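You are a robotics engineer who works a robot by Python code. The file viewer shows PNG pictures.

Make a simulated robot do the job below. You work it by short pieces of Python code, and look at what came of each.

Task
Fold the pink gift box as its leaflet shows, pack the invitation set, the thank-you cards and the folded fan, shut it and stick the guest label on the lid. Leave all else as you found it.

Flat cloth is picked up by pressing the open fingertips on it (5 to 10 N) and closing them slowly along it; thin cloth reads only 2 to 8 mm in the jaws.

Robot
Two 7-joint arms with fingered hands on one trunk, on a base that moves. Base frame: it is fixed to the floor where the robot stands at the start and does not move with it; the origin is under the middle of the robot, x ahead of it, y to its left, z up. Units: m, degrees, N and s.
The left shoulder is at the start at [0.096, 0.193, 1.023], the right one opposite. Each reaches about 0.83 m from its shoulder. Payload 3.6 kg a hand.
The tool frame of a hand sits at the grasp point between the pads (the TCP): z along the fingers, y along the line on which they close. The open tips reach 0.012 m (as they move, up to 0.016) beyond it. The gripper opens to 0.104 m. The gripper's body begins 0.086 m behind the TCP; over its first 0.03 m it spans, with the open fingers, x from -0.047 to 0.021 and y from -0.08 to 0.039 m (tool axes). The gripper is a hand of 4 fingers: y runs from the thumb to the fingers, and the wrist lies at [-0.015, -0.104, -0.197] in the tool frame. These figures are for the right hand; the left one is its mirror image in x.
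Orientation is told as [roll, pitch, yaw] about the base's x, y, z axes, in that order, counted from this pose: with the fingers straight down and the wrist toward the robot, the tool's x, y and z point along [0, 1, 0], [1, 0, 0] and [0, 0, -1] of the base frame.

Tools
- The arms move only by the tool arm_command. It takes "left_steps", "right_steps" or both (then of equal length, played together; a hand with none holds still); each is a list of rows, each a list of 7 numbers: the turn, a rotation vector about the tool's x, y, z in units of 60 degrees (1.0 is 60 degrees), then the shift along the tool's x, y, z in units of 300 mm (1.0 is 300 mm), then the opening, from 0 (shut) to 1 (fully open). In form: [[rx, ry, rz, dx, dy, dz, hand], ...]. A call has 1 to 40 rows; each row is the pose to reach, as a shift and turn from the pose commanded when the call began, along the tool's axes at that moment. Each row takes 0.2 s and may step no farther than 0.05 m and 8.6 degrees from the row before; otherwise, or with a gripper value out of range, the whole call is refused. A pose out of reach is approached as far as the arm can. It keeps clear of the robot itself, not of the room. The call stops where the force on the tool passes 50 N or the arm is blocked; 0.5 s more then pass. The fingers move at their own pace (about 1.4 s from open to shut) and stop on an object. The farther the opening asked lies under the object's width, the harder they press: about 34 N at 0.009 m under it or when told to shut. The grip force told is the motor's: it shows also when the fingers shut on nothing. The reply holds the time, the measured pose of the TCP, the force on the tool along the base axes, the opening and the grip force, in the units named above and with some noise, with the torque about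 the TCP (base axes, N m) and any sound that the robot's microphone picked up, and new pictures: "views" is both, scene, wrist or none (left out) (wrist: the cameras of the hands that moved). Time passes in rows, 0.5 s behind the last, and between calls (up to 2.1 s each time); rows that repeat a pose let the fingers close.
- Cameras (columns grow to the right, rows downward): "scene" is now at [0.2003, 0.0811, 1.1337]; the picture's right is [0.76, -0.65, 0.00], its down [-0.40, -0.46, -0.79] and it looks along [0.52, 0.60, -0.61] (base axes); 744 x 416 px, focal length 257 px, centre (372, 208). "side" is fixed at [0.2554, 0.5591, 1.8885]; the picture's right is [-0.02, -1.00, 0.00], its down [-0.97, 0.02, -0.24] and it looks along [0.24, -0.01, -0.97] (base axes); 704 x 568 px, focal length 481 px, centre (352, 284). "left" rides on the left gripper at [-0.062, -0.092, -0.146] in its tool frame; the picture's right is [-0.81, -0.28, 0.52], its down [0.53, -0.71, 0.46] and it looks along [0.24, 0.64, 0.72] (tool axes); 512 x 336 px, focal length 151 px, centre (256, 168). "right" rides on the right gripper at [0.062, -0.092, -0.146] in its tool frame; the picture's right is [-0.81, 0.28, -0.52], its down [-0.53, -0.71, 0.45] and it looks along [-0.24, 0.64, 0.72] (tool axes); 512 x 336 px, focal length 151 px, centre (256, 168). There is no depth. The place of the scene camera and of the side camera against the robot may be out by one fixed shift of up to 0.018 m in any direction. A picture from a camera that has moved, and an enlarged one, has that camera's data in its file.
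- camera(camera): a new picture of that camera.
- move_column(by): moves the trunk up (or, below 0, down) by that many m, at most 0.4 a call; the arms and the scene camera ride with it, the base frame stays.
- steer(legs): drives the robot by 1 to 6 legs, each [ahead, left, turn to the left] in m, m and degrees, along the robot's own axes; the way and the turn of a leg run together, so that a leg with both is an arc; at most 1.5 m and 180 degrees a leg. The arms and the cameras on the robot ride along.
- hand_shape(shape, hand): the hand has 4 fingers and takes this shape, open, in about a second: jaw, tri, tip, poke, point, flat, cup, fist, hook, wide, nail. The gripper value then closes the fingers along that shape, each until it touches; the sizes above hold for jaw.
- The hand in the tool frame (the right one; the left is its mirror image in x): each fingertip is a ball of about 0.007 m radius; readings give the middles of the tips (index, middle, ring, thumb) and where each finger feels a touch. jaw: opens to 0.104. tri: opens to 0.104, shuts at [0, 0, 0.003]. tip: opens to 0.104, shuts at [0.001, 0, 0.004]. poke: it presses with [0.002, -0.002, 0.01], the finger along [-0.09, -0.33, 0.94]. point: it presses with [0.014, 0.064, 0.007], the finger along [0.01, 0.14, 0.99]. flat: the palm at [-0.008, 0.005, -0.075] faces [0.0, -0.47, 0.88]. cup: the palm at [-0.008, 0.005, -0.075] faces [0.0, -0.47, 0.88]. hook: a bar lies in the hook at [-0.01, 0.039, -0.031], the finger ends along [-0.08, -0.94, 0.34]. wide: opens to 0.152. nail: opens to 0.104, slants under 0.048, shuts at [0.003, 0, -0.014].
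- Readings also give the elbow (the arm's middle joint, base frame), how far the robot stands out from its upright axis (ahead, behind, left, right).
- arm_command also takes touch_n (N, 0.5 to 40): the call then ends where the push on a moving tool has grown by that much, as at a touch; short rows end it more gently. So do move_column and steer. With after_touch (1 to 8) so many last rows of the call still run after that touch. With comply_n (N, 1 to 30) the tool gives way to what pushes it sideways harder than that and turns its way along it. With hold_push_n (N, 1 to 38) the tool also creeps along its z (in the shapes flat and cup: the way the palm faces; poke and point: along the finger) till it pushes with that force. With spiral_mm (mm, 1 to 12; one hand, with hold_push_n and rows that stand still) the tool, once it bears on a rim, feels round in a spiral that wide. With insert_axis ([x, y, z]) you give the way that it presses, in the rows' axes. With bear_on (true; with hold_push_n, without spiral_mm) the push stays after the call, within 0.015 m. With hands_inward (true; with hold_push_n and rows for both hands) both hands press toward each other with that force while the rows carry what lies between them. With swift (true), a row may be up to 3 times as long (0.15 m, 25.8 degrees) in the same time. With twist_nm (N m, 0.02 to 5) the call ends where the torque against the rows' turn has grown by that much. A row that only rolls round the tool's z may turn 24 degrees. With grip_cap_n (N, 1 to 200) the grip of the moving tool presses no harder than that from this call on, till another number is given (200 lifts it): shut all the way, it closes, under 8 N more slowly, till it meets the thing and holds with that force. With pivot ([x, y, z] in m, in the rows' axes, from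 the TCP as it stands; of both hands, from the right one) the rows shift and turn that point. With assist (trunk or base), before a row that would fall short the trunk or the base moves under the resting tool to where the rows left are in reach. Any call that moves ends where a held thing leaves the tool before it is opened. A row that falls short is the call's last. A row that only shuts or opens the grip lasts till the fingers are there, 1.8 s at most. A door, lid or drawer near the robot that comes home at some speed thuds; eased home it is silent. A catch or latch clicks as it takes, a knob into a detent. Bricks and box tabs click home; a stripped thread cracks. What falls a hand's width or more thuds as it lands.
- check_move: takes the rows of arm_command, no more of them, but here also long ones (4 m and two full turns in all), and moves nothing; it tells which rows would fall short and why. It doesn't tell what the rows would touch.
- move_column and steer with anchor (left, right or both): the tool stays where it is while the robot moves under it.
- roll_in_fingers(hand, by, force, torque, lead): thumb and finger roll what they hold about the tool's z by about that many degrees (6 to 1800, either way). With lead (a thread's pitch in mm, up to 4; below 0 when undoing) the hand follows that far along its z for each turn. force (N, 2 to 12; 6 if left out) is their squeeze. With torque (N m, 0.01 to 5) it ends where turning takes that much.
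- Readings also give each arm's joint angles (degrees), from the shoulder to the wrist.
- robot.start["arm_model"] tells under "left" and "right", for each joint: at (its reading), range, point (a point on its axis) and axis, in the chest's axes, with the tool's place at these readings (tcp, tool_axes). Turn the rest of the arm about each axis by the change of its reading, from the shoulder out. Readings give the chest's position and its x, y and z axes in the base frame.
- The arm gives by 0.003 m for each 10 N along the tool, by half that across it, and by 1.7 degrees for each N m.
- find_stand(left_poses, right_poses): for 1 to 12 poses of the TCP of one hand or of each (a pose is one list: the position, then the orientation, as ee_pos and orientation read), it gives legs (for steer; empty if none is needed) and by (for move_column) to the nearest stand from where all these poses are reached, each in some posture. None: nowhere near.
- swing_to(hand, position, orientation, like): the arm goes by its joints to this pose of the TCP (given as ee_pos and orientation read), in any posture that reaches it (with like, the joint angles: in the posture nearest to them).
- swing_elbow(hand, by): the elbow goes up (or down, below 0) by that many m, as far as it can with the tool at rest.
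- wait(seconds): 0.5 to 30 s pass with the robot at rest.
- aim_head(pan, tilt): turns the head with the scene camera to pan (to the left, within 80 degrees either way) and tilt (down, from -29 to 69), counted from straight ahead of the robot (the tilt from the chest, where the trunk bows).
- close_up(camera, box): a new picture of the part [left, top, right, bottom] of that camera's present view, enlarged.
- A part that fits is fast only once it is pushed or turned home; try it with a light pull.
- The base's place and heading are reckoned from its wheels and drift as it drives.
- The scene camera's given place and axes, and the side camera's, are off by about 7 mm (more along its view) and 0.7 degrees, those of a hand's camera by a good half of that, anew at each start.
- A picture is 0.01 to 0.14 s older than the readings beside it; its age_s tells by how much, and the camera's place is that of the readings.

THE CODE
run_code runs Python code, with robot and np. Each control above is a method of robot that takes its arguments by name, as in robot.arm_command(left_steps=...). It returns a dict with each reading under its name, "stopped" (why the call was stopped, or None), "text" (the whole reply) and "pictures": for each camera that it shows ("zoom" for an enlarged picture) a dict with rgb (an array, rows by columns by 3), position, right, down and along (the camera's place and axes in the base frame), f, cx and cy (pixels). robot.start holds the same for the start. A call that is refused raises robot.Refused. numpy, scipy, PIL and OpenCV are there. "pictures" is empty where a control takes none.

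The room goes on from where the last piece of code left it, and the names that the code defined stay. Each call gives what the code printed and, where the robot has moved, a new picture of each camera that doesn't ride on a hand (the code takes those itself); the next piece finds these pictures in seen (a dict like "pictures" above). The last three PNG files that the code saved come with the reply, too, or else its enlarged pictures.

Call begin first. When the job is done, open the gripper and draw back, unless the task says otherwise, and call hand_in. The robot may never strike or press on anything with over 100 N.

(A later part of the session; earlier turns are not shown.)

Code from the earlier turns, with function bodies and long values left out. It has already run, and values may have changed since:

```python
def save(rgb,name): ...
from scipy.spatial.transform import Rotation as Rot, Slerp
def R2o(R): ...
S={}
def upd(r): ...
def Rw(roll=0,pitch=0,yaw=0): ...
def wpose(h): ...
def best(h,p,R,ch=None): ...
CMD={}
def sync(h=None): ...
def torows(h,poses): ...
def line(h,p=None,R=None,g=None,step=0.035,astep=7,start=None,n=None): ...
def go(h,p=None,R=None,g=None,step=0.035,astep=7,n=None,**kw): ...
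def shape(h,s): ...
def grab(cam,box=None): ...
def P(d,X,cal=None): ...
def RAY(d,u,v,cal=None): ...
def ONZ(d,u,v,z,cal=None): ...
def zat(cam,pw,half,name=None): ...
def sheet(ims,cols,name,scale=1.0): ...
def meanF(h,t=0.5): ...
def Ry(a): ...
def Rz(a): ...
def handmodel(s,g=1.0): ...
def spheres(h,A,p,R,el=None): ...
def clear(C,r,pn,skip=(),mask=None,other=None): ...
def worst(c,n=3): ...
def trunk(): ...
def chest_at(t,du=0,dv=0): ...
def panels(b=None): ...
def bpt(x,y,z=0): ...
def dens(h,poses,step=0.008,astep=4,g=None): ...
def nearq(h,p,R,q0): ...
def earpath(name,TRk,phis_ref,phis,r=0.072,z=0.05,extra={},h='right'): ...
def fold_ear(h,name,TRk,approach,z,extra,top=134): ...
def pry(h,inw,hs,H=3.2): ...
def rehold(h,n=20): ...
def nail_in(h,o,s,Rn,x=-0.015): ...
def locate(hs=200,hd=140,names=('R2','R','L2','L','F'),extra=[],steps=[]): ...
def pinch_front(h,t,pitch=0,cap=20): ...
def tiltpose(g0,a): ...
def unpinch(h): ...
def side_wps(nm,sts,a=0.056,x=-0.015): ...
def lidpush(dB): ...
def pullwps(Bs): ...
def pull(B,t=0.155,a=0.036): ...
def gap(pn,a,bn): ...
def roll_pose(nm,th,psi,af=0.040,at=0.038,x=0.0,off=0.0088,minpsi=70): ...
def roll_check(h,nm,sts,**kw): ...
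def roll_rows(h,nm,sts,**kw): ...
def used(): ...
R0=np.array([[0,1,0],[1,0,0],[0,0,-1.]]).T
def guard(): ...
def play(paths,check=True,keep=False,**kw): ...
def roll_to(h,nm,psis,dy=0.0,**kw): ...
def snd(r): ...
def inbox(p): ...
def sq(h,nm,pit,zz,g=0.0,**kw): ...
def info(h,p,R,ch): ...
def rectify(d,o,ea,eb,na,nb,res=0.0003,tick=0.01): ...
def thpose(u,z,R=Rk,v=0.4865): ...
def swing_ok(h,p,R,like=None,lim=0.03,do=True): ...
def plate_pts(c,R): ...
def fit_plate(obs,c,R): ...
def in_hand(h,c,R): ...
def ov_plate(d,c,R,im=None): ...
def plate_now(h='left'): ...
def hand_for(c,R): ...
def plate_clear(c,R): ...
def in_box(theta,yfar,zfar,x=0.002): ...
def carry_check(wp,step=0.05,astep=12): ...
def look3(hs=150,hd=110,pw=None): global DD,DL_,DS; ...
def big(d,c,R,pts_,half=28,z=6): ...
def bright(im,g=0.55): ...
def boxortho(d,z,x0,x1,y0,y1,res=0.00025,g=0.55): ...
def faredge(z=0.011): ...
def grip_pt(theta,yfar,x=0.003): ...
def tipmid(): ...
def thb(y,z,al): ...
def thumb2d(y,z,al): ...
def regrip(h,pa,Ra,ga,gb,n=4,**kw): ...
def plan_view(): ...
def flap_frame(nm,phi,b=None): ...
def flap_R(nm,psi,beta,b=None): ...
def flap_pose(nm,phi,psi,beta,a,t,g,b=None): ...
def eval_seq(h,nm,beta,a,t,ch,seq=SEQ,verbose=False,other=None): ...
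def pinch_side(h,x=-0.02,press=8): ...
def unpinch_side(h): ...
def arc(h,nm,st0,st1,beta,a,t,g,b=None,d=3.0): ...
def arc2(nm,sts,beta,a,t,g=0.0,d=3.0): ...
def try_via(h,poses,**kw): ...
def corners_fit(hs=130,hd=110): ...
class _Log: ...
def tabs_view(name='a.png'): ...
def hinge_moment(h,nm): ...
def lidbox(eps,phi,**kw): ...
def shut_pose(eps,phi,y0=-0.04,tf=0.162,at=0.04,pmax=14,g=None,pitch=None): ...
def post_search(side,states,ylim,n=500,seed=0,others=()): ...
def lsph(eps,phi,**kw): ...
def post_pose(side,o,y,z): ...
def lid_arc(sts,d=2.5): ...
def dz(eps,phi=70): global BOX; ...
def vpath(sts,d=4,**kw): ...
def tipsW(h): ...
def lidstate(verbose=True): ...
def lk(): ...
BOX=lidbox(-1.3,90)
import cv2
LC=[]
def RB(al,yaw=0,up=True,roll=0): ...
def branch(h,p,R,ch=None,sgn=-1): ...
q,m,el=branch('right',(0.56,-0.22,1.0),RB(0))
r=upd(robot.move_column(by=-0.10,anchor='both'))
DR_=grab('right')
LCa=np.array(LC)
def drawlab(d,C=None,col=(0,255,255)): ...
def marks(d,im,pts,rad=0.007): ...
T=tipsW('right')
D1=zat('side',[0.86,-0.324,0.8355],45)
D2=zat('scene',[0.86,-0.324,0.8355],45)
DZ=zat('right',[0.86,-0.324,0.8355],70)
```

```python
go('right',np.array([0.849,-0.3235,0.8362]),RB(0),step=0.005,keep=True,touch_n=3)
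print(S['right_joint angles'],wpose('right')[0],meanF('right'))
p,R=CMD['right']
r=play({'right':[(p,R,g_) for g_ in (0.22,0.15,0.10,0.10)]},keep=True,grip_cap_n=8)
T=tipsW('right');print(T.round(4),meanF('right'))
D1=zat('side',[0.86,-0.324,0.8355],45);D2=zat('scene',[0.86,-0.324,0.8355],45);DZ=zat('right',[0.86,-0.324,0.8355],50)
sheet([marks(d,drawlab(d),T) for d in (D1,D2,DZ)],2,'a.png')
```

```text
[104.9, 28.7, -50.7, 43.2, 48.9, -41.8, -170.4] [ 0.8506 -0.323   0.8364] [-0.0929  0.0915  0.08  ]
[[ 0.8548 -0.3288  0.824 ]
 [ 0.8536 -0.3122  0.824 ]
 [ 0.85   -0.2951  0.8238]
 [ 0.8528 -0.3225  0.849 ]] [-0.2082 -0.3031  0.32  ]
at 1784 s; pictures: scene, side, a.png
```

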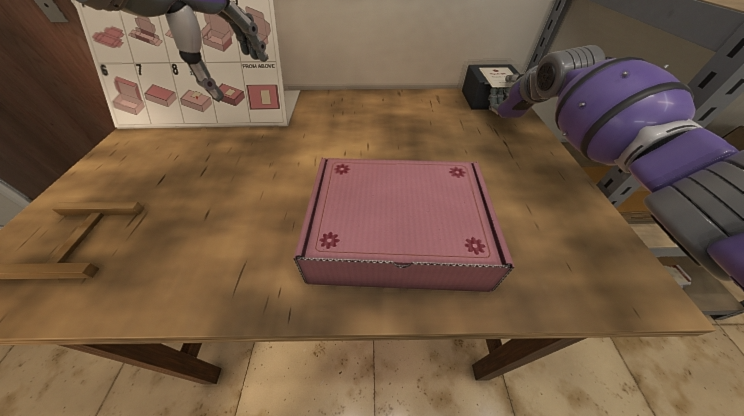

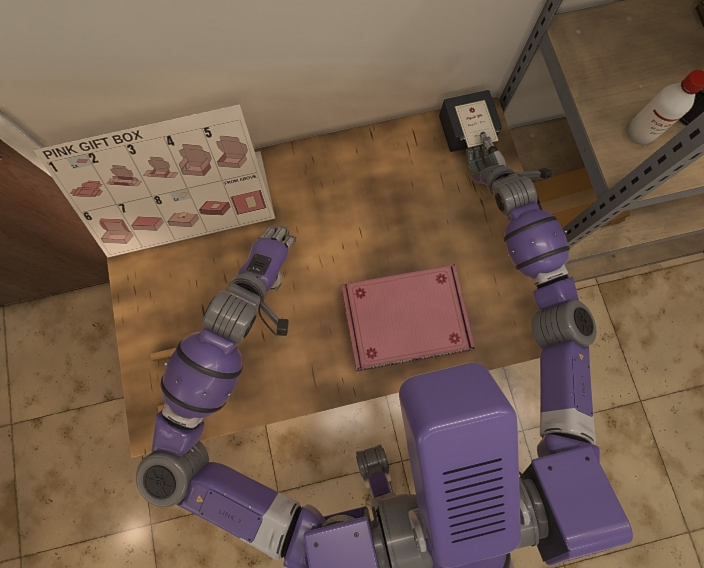

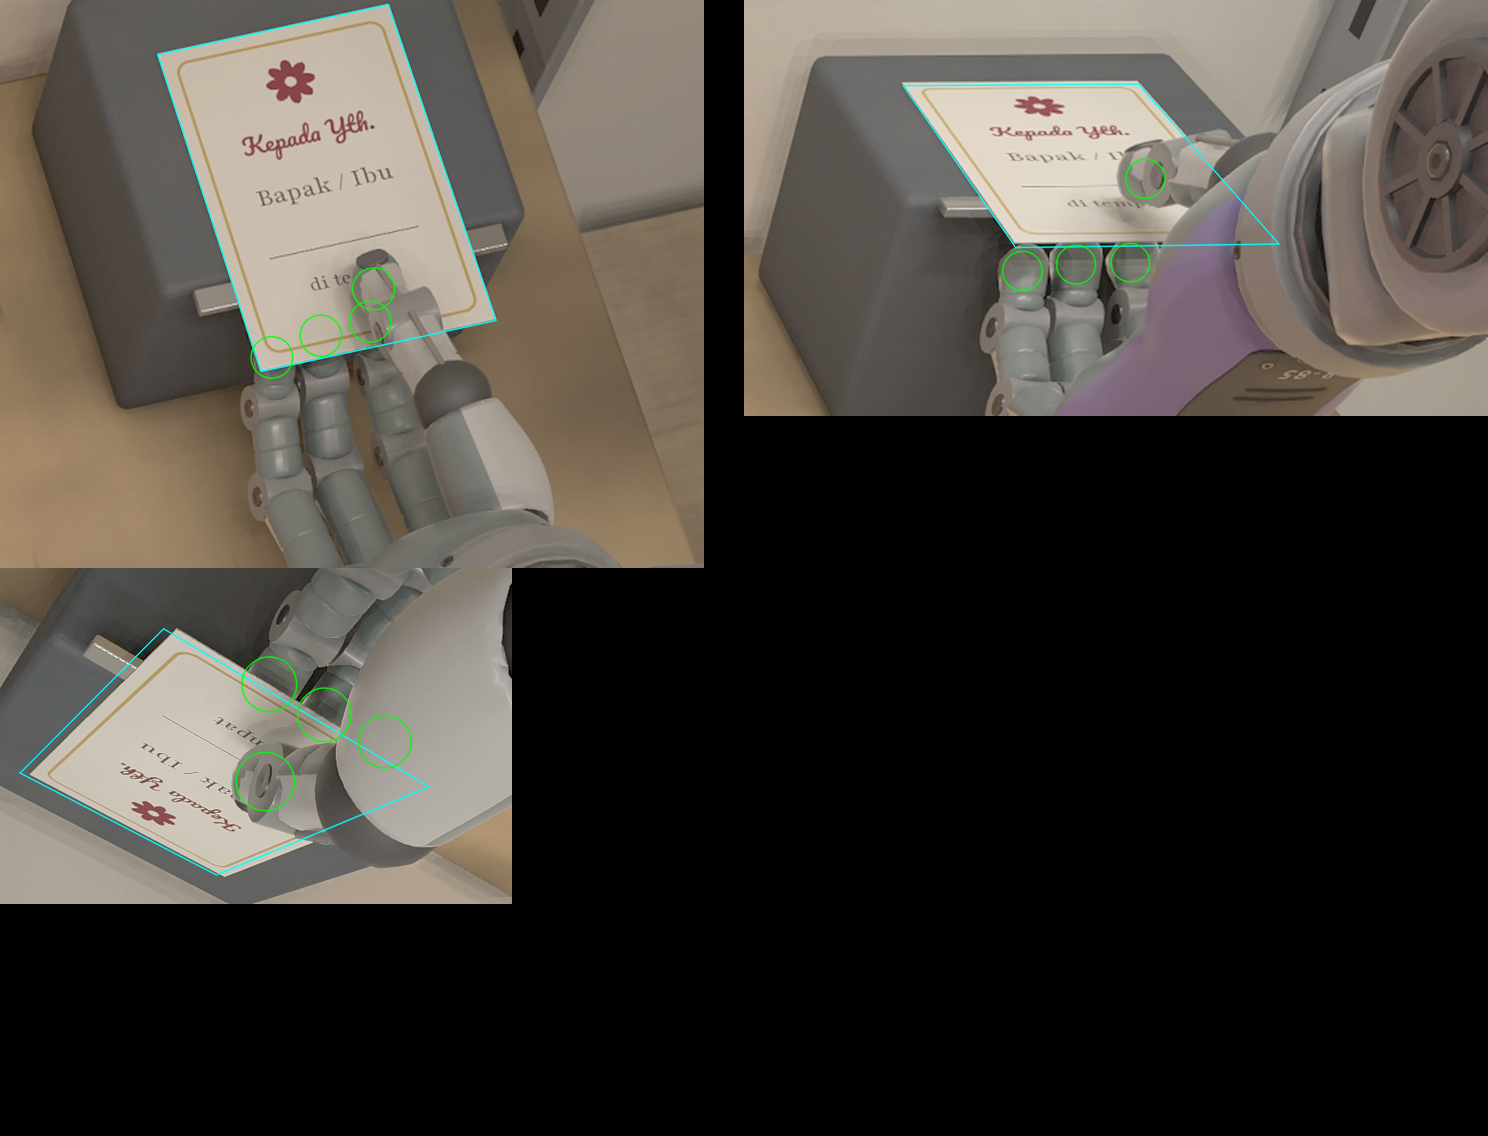

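```python
p,R=CMD['right']
r=play({'right':[(p,R,0.05),(p,R,0.0),(p,R,0.0),(p,R,0.0),(p,R,0.0)]},keep=True,grip_cap_n=8)
print([l for l in r['text'].split('\n') if l.startswith('right_')])
T=tipsW('right');print(T.round(4),meanF('right'))
def labview(pw,C=None,hs=45):
    global D1,D2,DZ
    T=tipsW('right')
    D1=zat('side',pw,hs);D2=zat('scene',pw,hs);DZ=zat('right',pw,60)
    sheet([marks(d,drawlab(d,C),T) for d in (D1,D2,DZ)],2,'a.png')
labview([0.88,-0.324,0.8355])
```

```text
['right_ee_pos: [0.8622, 0.2415, 0.8367]', 'right_orientation: [1.1, 89.7, -166.6]', 'right_force: [-0.2, -0.5, 0.8]', 'right_mean force: [-0.08, -0.14, 0.09]', 'right_moment: [-0.03, 0.02, 0.0]', 'right_grip_width: 0.0', 'right_gripper_force: 7.8', 'right_shape: jaw', 'right_fingertips: [[0.0063, 0.0046, 0.0046], [-0.0111, 0.005, 0.0029], [-0.028, 0.0031, 0.0005], [0.0001, -0.0069, 0.003]]', 'right_touch: [[0.0058, 0.0001, 0.004], [-0.0112, -0.0014, 0.0034], [-0.0282, -0.0025, -0.0004], [-0.0004, -0.0014, 0.0037]]', 'right_joint angles: [104.9, 28.7, -50.7, 43.4, 48.7, -41.8, -170.3]', 'right_elbow: [0.3859, 0.1427, 0.9358]']
[[ 0.855  -0.3292  0.8321]
 [ 0.8532 -0.3118  0.8317]
 [ 0.8508 -0.2949  0.8336]
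 [ 0.8534 -0.323   0.8436]] [-0.5455 -0.4455  0.72  ]
at 1786 s; pictures: scene, side, a.png
```

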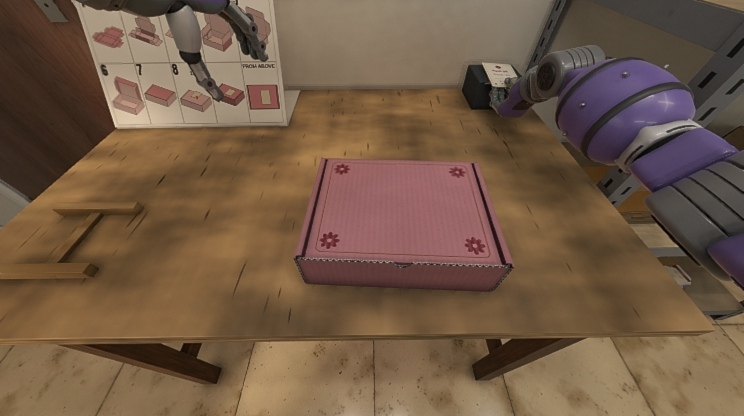

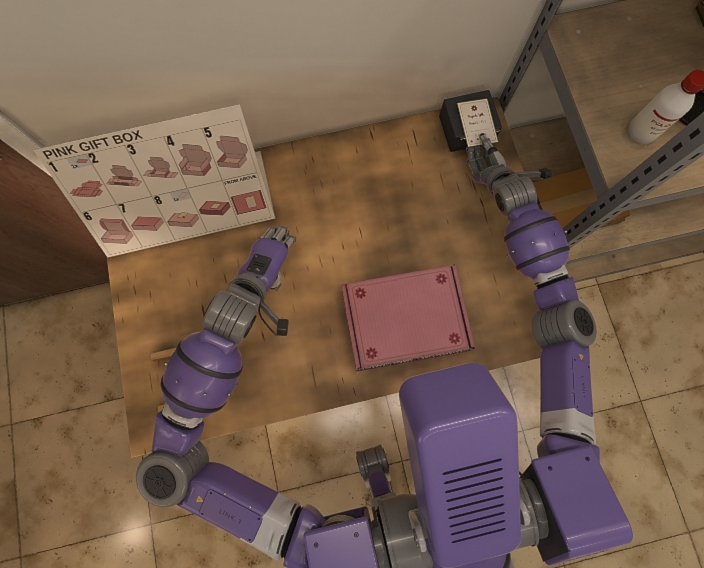

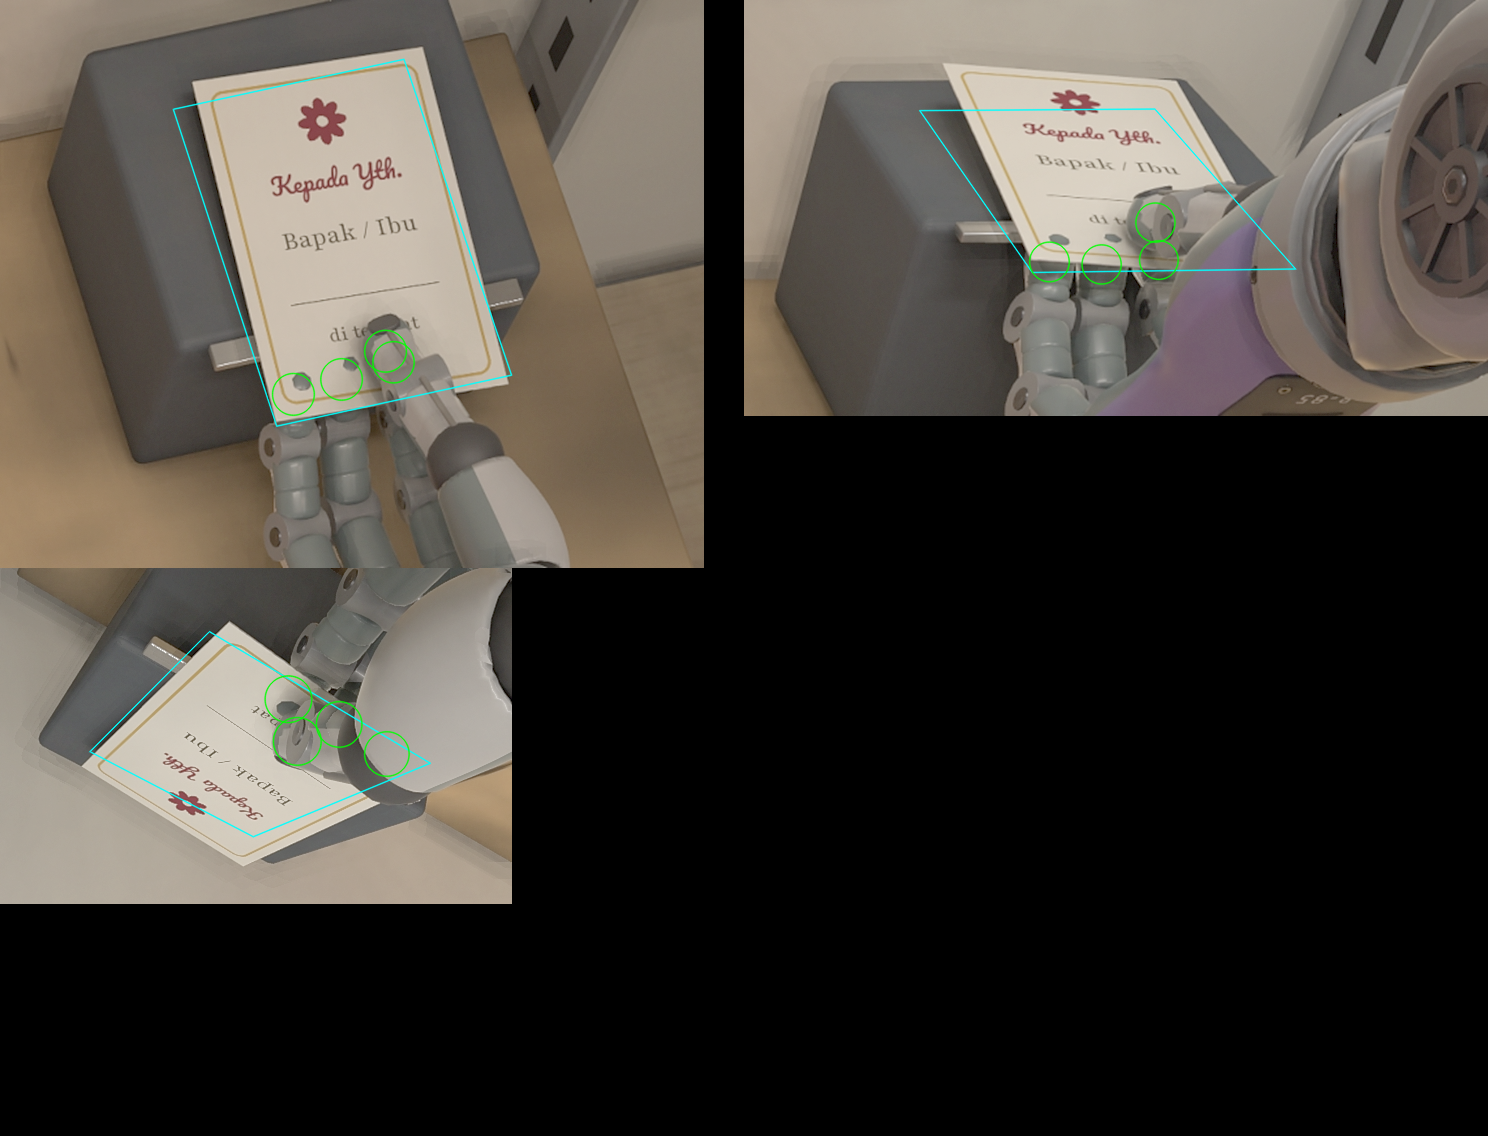

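```python
p,R=CMD['right']
r=play({'right':dens('right',[(p+[-0.003,0,0.012],R),(p+[-0.03,0,0.035],R)],0.004,3)},keep=True,touch_n=4)
print(r['stopped'],meanF('right'),S['right_joint angles'])
r=play({'right':dens('right',[(np.array([0.72,-0.29,0.91]),R)],0.012,3)},keep=True)
print(r['stopped'],meanF('right'),S['right_joint angles'],S['right_fingertips'])
labview(wpose('right')[0]+[0.045,0,0.005],C=LCa+(wpose('right')[0]-[0.8506,-0.323,0.8364]),hs=50)
```

```text
None [-0.3003  0.1257  0.08  ] [102.5, 36.7, -50.1, 61.1, 45.8, -50.1, -161.3]
None [ 0.1606 -0.014   0.47  ] [95.6, 50.8, -47.6, 97.0, 41.4, -65.3, -142.4] [[0.0063, 0.0046, 0.0046], [-0.011, 0.0046, 0.0031], [-0.0285, 0.0025, 0.0], [0.0002, -0.0068, 0.0023]]
at 1793 s; pictures: scene, side, a.png
```

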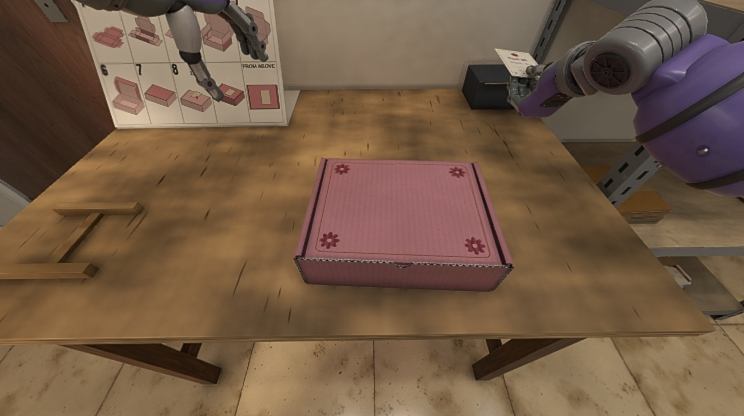

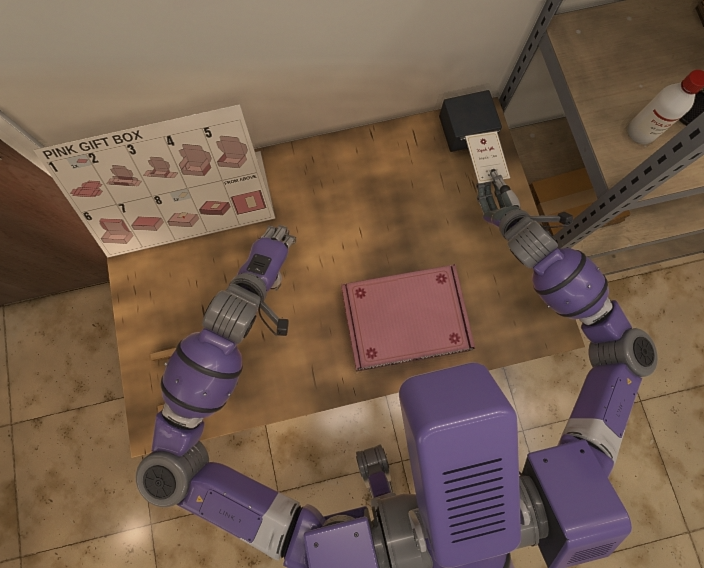

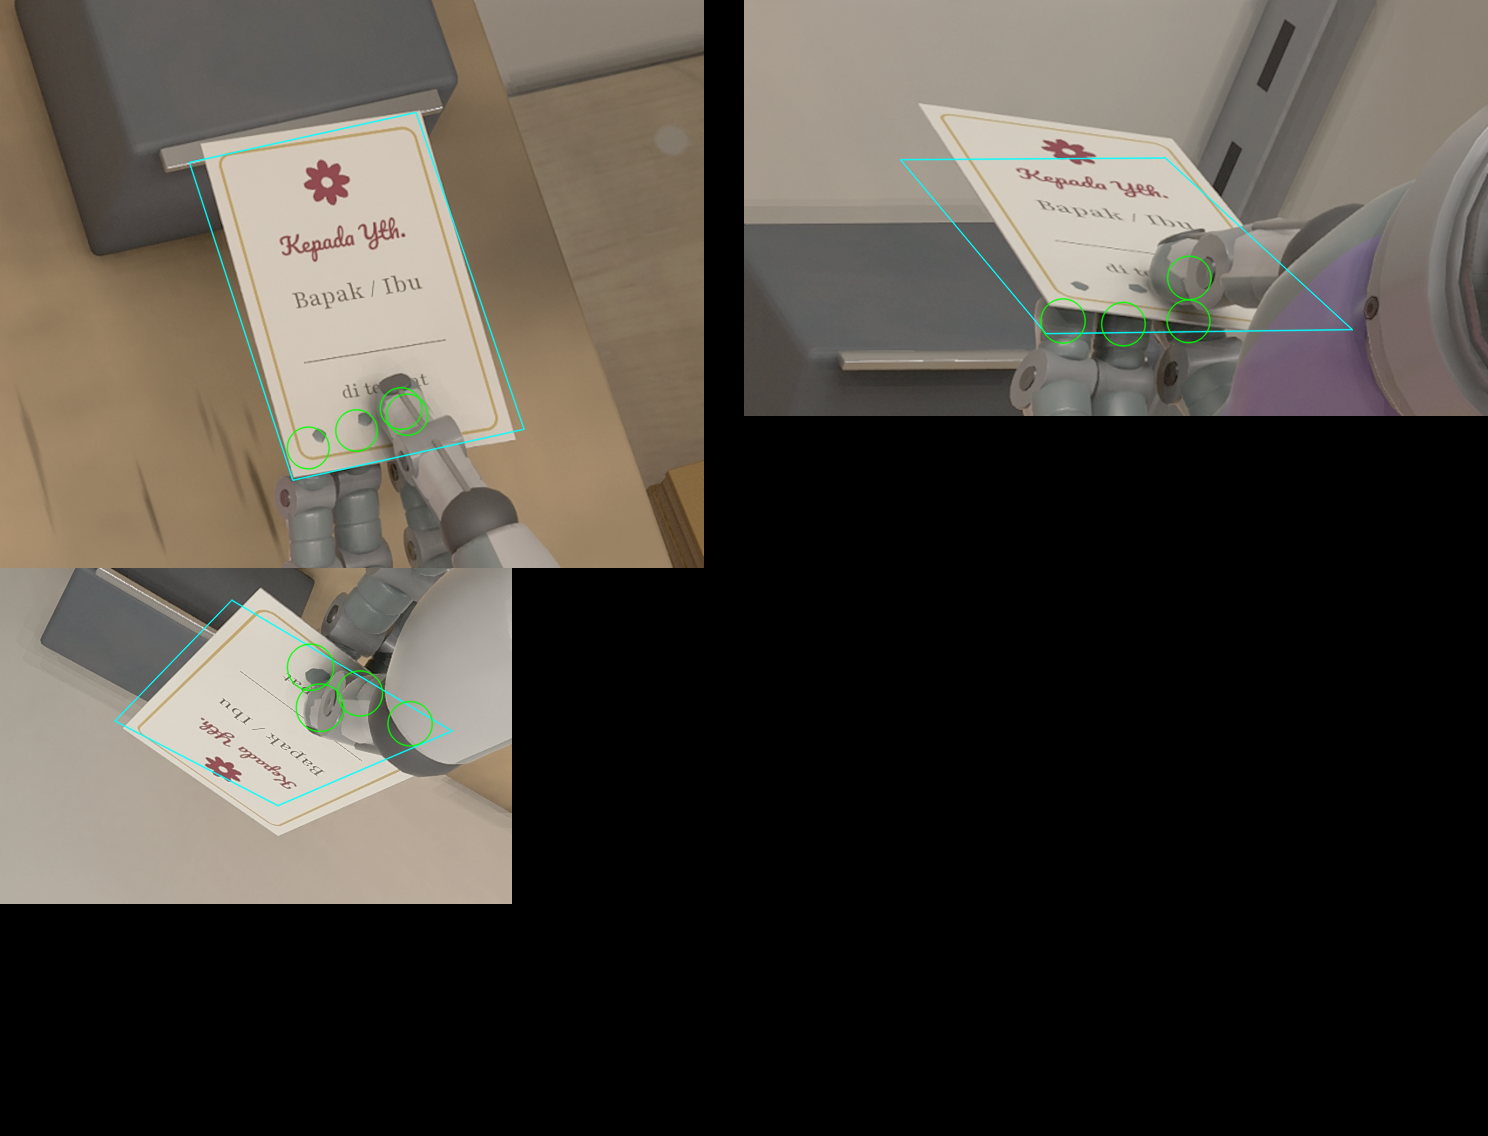

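```python
from scipy.optimize import least_squares
LAB=np.array([[0.0575,0.038,0],[0.0575,-0.038,0],[-0.0575,-0.038,0],[-0.0575,0.038,0]])  # TL TR BR BL
def labfit(obs,c0,Rl0=np.eye(3),w=None):
    def f(x):
        Rl=Rot.from_rotvec(x[3:]).as_matrix()@Rl0;C=x[:3]+LAB@Rl.T
        return np.concatenate([(np.array(P(d,C[i]))-np.array(px))*np.linalg.norm(C[i]-RAY(d,0,0)[0])/d['f']*1000*(wt) for d,i,px,wt in obs])
    s=least_squares(f,np.r_[c0,0,0,0],x_scale=[0.01]*3+[0.1]*3)
    Rl=Rot.from_rotvec(s.x[3:]).as_matrix()@Rl0
    print('centre',s.x[:3].round(4),'rpy',Rot.from_matrix(Rl).as_euler('xyz',degrees=True).round(1),'rms mm',np.sqrt(np.mean(s.fun**2)).round(2))
    return s.x[:3],Rl
obs=[(D1,0,(201,145),1),(D1,1,(419,112),1),(D1,2,(515,439),1),(D1,3,(292,475),1),(D2,0,(919-744,104),1),(D2,1,(1171-744,138),1),(D2,3,(1050-744,305),1),(DZ,2,(261,20),0.3),(DZ,1,(124,159),0.3),(DZ,0,(278,267),0.3)]
cl,Rl=labfit(obs,wpose('right')[0]+[0.045,0,0.005])
p,R=wpose('right');LT=(R.T@(cl-p),R.T@Rl);print(LT[0].round(4))
def hand_for(c,Rl): 
    R=Rl@LT[1].T;return c-R@LT[0],R
def labpose(al,h=0.0,x=0.0,y=-0.020):
    """label with its far edge h over the lid at the target line, near end raised by al"""
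    Rl=Rz(BOX['yaw'])@Ry(al);far=bpt(x+0.0575,y,0);far[2]=0.8365+h
    return far-Rl@np.array([0.0575,0,0]),Rl
A0=handmodel('jaw',0.0)
for al in (12,15,18,21,24):
    p_,R_=hand_for(*labpose(al));C,rr,tg=spheres('right',A0,p_,R_)
    q,m,el=branch('right',p_,R_,chest_at(0.22))
    print(al,p_.round(4),worst(clear(C,rr,panels()),3),q.round(),round(m),el.round(2))
```

```text
centre [ 0.7676 -0.2903  0.915 ] rpy [ 6.8 -3.7 -0.8] rms mm 0.65
[-0.001  -0.0059  0.0447]
12 [ 0.4271 -0.0558  0.8553] lid:-8 tuck:-8 F:-8 [  31.   19.  -56.  117.  -14.  -92. -125.] 23 [ 0.12 -0.27  0.95]
15 [ 0.4282 -0.0559  0.8605] lid:-6 F:-6 tuck:-5 [  41.   23.  -64.  117.   -4.  -96. -117.] 19 [ 0.17 -0.29  0.97]
18 [ 0.4296 -0.0559  0.8657] F:0 lid:1 tuck:3 [ 75.  28. -97. 118.  21. -93. -87.] 22 [ 0.28 -0.31  1.08]
21 [ 0.4312 -0.056   0.8708] F:8 lid:9 tuck:11 [  82.   27. -101.  118.   29.  -90.  -84.] 25 [ 0.3  -0.31  1.1 ]
24 [ 0.4332 -0.0561  0.8758] F:16 lid:17 tuck:18 [  84.   28. -100.  117.   35.  -89.  -85.] 26 [ 0.3  -0.31  1.12]
at 1793 s; pictures: none, as the robot has not moved
```

```python
p_,R_=hand_for(*labpose(22,0.035))
for a in (25,35,45):
    q,m,el=branch('right',p_-[0,0,0.05],RB(a,-3.4),chest_at(0.22));print(a,q.round(),round(m))
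pm=np.array([0.62,-0.16,0.91]);print(branch('right',pm,RB(8,0),chest_at(0))[:2],branch('right',pm,RB(8,0),chest_at(0.22))[:2])
ok=try_via('right',[(pm,RB(8,0))],verbose=True,keep=True,step=0.02)
if ok:
    r=upd(robot.move_column(by=0.22,anchor='both'));sync();print(r['stopped'],trunk(),S['right_joint angles'],S['right_fingertips'])
    if not r['stopped']:
        ok=try_via('right',[(p_,R_)],verbose=True,keep=True,step=0.02,astep=4)
print(S['right_joint angles'],S['right_fingertips'])
def labnow():
    p,R=wpose('right');return p+R@LT[0],R@LT[1]
c_,Rl_=labnow()
labview(c_,C=c_+LAB@Rl_.T,hs=50)
```

```text
25 [ 72.  30. -92. 117.  23. -88. -87.] 27
35 [ 81.  30. -95. 114.  41. -84. -87.] 30
45 [ 85.  29. -94. 109.  56. -82. -93.] 33
(array([ 116.757 ,   48.9027,  -74.3962,  121.4557,   46.1512,  -84.5617, -110.3624]), np.float64(22.54429392602242)) (array([  63.0349,   36.3665,  -62.6325,   95.8375,   15.8726,  -62.8312, -119.8418]), np.float64(48.162512549192115))
clear DR:32 R2:32 R:33
None 0.21899999999999997 [67.0, 37.5, -68.0, 95.3, 17.2, -61.6, -116.6] [[0.0063, 0.0046, 0.0046], [-0.011, 0.0046, 0.0031], [-0.0285, 0.0025, 0.0], [0.0002, -0.0068, 0.0023]]
clear lid:30 B:32 R1:35
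[63.0, 27.0, -74.0, 122.1, 21.7, -104.4, -104.2] [[0.0063, 0.0046, 0.0046], [-0.011, 0.0046, 0.0031], [-0.0285, 0.0025, 0.0], [0.0002, -0.0068, 0.0023]]
at 1802 s; pictures: scene, side, a.png
```

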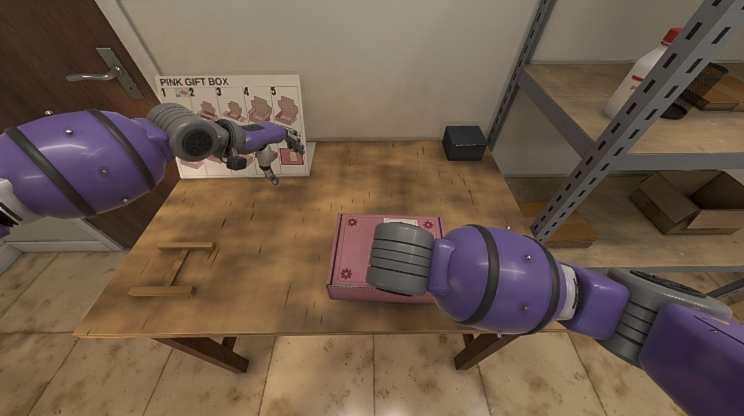

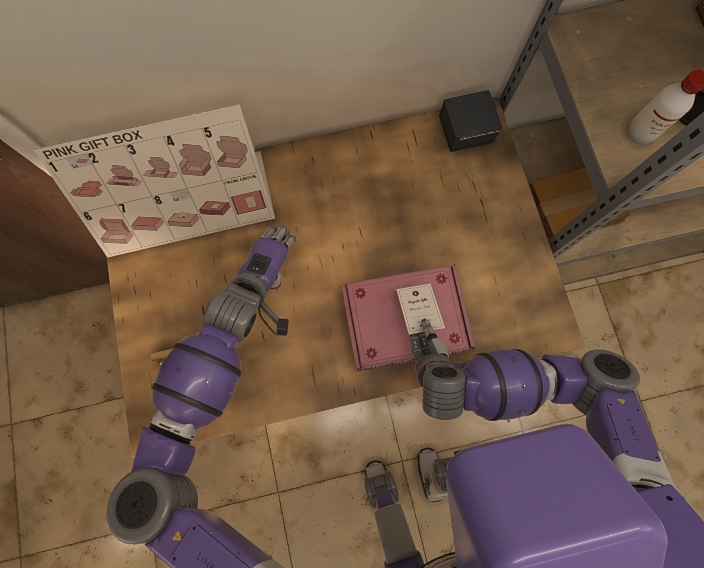

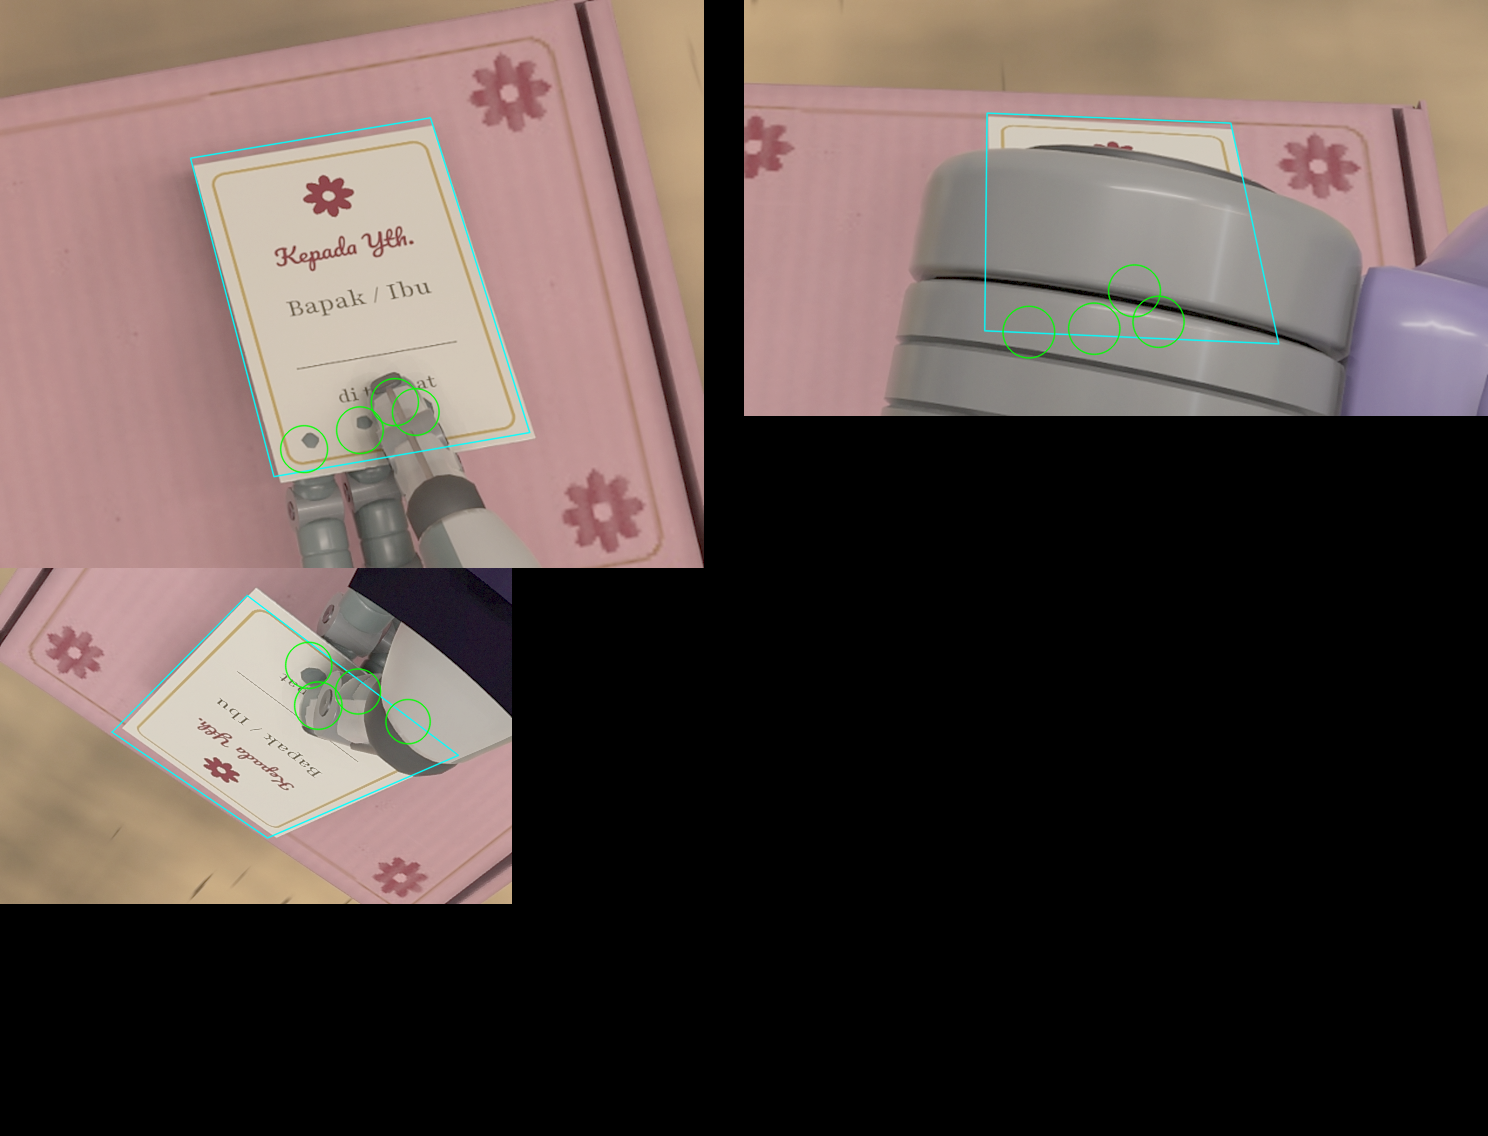

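```python
DD=zat('side',[BOX['u'],BOX['v'],0.836],80)
save(cv2.resize(bright(DD['rgb']),None,fx=2,fy=2,interpolation=cv2.INTER_CUBIC),'a.png')
AP=handmodel('poke')
def poke_pose(pt,o):
    R=Rw(*o);return np.array(pt)-R@np.array([-0.002,0.001,0.003]),R   # pt: centre of the fingertip ball
o_r=spheres('right',A0,*hand_for(*labpose(21)),np.array([0.2,-0.3,1.0]))
pt=bpt(0.05,-0.02,0);pt[2]=0.848
for o in [(0,0,-60),(0,-10,-60),(0,-20,-60),(0,-20,-75),(0,-10,-90),(0,-20,-90),(0,-30,-75)]:
    p_,R_=poke_pose(pt,o);q,m,el=best('left',p_,R_);C,rr,tg=spheres('left',AP,p_,R_,el)
    print(o,q.round(),round(m),worst(clear(C,rr,panels(),other=o_r),3),'other %.3f'%clear(C,rr,{},other=o_r)['other'],'lowest non-index',(C[tg>0,2]-rr[tg>0]).min().round(3))
print(S['left_joint angles'])
```

```text
(0, 0, -60) [ 71.  17. -67.  78.  56. -54.  -7.] 40 lid:5 other:34 B:40 other 0.034 lowest non-index 0.87
(0, -10, -60) [ 62.  19. -58.  83.  55. -47. -14.] 42 lid:5 other:28 B:40 other 0.028 lowest non-index 0.866
(0, -20, -60) [ 56.  21. -54.  85.  60. -38. -24.] 44 lid:5 other:33 B:40 other 0.033 lowest non-index 0.861
(0, -20, -75) [ 61.  19. -54.  73.  85. -46. -53.] 42 lid:5 B:40 other:56 other 0.056 lowest non-index 0.861
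(0, -10, -90) [ 73.  13. -63.  60.  93. -58. -64.] 36 lid:5 B:40 other:61 other 0.061 lowest non-index 0.866
(0, -20, -90) [ 72.  16. -64.  57. -72.  55. 103.] 39 lid:5 B:40 other:62 other 0.062 lowest non-index 0.861
(0, -30, -75) [ 57.  19. -50.  71.  99. -43. -70.] 42 lid:5 B:40 other:56 other 0.056 lowest non-index 0.855
[87.7, 52.2, -79.1, 87.4, 68.9, -31.0, 9.8]
at 1802 s; pictures: a.png
```

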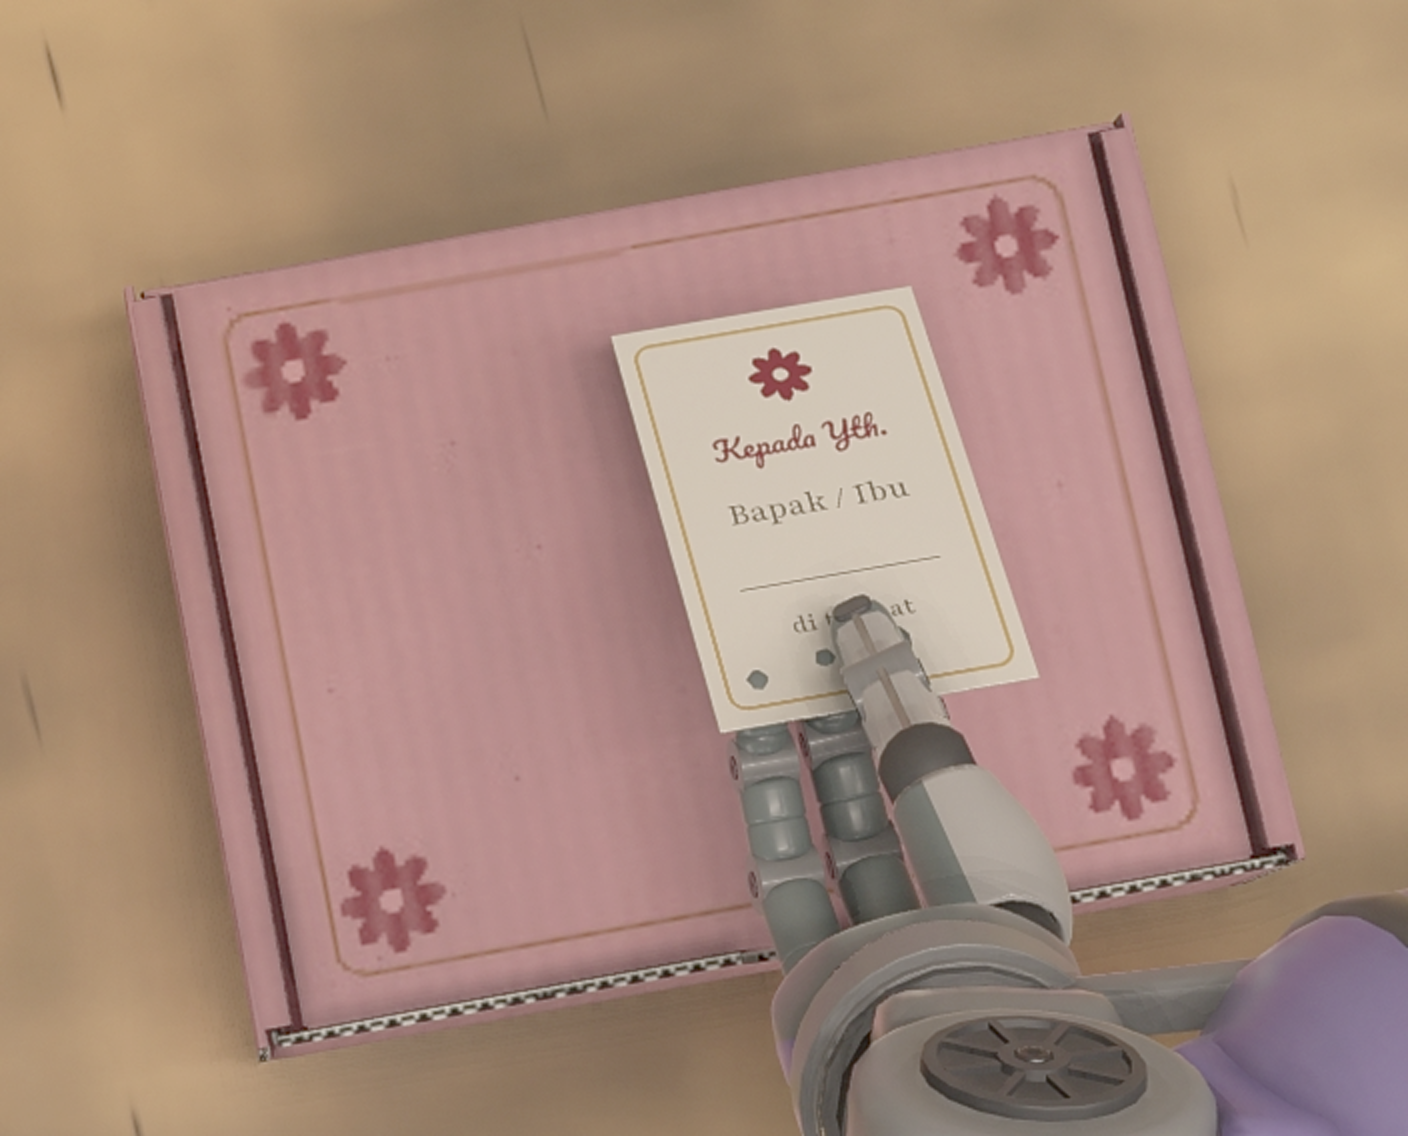

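```python
cor=[(125,290),(1127,113),(1305,857),(260,1061)]
Cw=np.array([ONZ(DD,x/2,y/2,0.838) for x,y in cor]);print(np.array([inbox(c) for c in Cw]).round(4))
fl=[(293,371),(1006,244),(1123,768),(392,900)]
Fw=np.array([ONZ(DD,x/2,y/2,z) for (x,y),z in zip(fl,(0.8365,0.8365,0.834,0.834))]);print(np.array([inbox(c) for c in Fw]).round(4))
cen=Cw.mean(0);d_=(Cw[0]+Cw[3]-Cw[1]-Cw[2]);yaw=np.degrees(np.arctan2(-d_[0],d_[1]));print(cen,yaw)
BOX=dict(BOX,u=cen[0],v=cen[1],yaw=yaw);ex=Rz(yaw)[:,0]
shape('left','poke')
pt=bpt(0.052,-0.0,0);pt[2]=0.93
p_,R_=poke_pose(pt+[0.03,0.05,0],(0,-15,-78))
try_via('left',[(p_,R_)],verbose=True,keep=True)
print(S['left_joint angles'],S['left_fingertips'])
c_,Rl_=labnow()
D1=zat('side',c_,50);D2=zat('left',c_,60);DZ=zat('right',c_,60)
sheet([drawlab(d,c_+LAB@Rl_.T) for d in (D1,D2,DZ)],2,'a.png')
```

```text
[[ 0.0969  0.1339  0.0755]
 [ 0.0992 -0.1301  0.0755]
 [-0.0964 -0.1314  0.0755]
 [-0.1014  0.1333  0.0755]]
[[ 0.0689  0.095   0.074 ]
 [ 0.0705 -0.0921  0.074 ]
 [-0.0666 -0.0926  0.0715]
 [-0.0678  0.094   0.0715]]
[ 0.4712 -0.0348  0.838 ] -2.5898759063987558
clear lid:86 B:89 L1:95
[83.9, 30.9, -73.2, 74.1, 107.4, -48.2, -54.1] [[-0.002, -0.0006, 0.003], [0.0087, -0.0042, -0.0464], [0.0252, -0.0062, -0.0555], [-0.0059, -0.0029, -0.0407]]
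at 1805 s; pictures: scene, side, a.png
```

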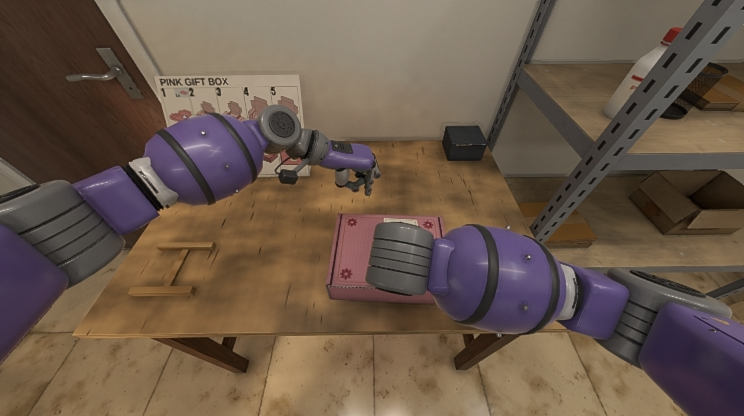

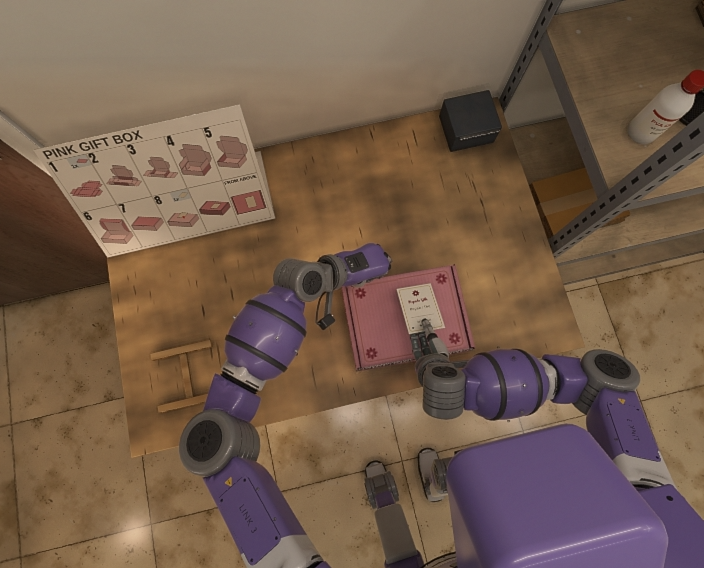

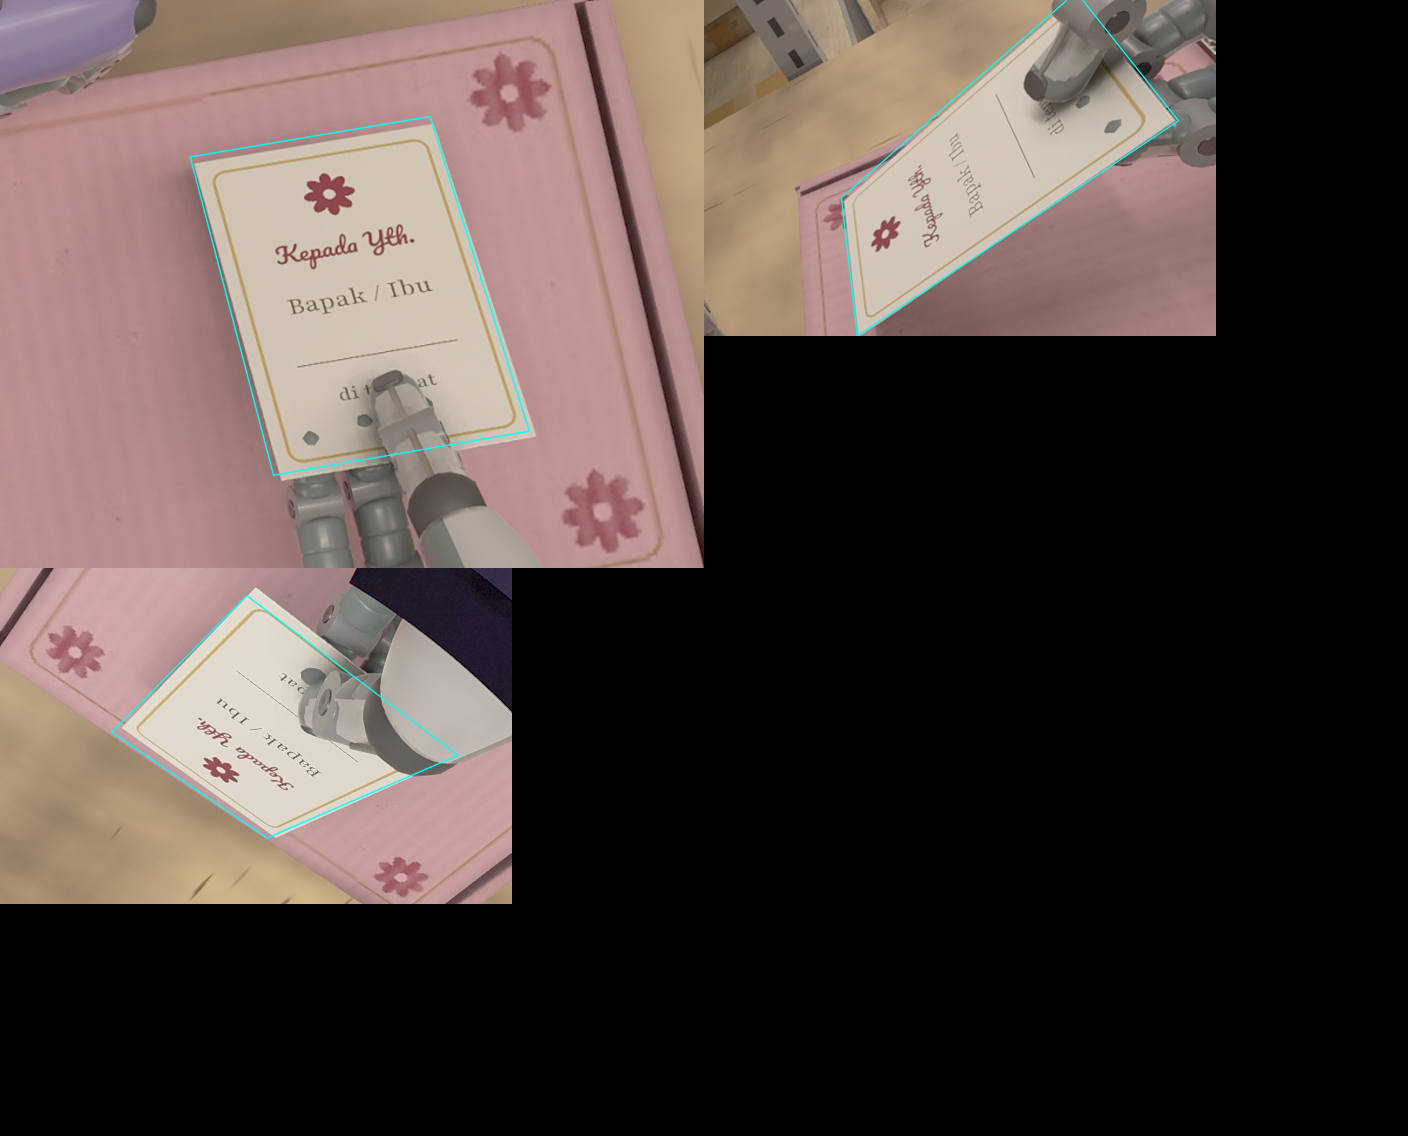

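```python
BOX=dict(BOX,yaw=-2.9);ex=Rz(BOX['yaw'])[:,0]
obs=[(D1,0,(193,163),1.5),(D1,1,(433,124),1.5),(D1,2,(536,436),1.5),(D1,3,(281,481),1.5),(D2,0,(156,335),0.6),(D2,1,(142,197),0.6),(D2,3,(472,119),0.6),(DZ,2,(256,20),0.5),(DZ,1,(122,159),0.5),(DZ,0,(277,269),0.5)]
cl,Rl=labfit(obs,c_,Rl_)
p,R=wpose('right');LT=(R.T@(cl-p),R.T@Rl);print(LT[0].round(4))
p_,R_=hand_for(*labpose(21,0.004))
try_via('right',[(p_,R_)],verbose=True,keep=True,step=0.004,astep=2,touch_n=3)
print(wpose('right')[0]-p_,meanF('right'))
c_,Rl_=labnow()
def target():
    c=bpt(0,-0.020,0);c[2]=0.8358;return c+LAB@Rz(BOX['yaw']).T
def draw2(d,C):
    im=drawlab(d,C);pts=np.array([P(d,c) for c in target()])
    cv2.polylines(im,[(pts*16).round().astype(np.int32)],True,(0,255,0),1,cv2.LINE_AA,4);return im
D1=zat('side',c_,50);D2=zat('left',c_+[0.02,0,-0.01],60);DZ=zat('right',c_,60)
sheet([draw2(d,c_+LAB@Rl_.T) for d in (D1,D2,DZ)],2,'a.png')
```

```text
centre [ 0.4744 -0.0576  0.8927] rpy [ 1.7 22.2 -2.7] rms mm 0.83
[-0.0001 -0.0041  0.0434]
clear F:12 lid:13 tuck:15
[-0.0006 -0.0002  0.001 ] [0.3283 0.0524 0.    ]
at 1808 s; pictures: scene, side, a.png
```

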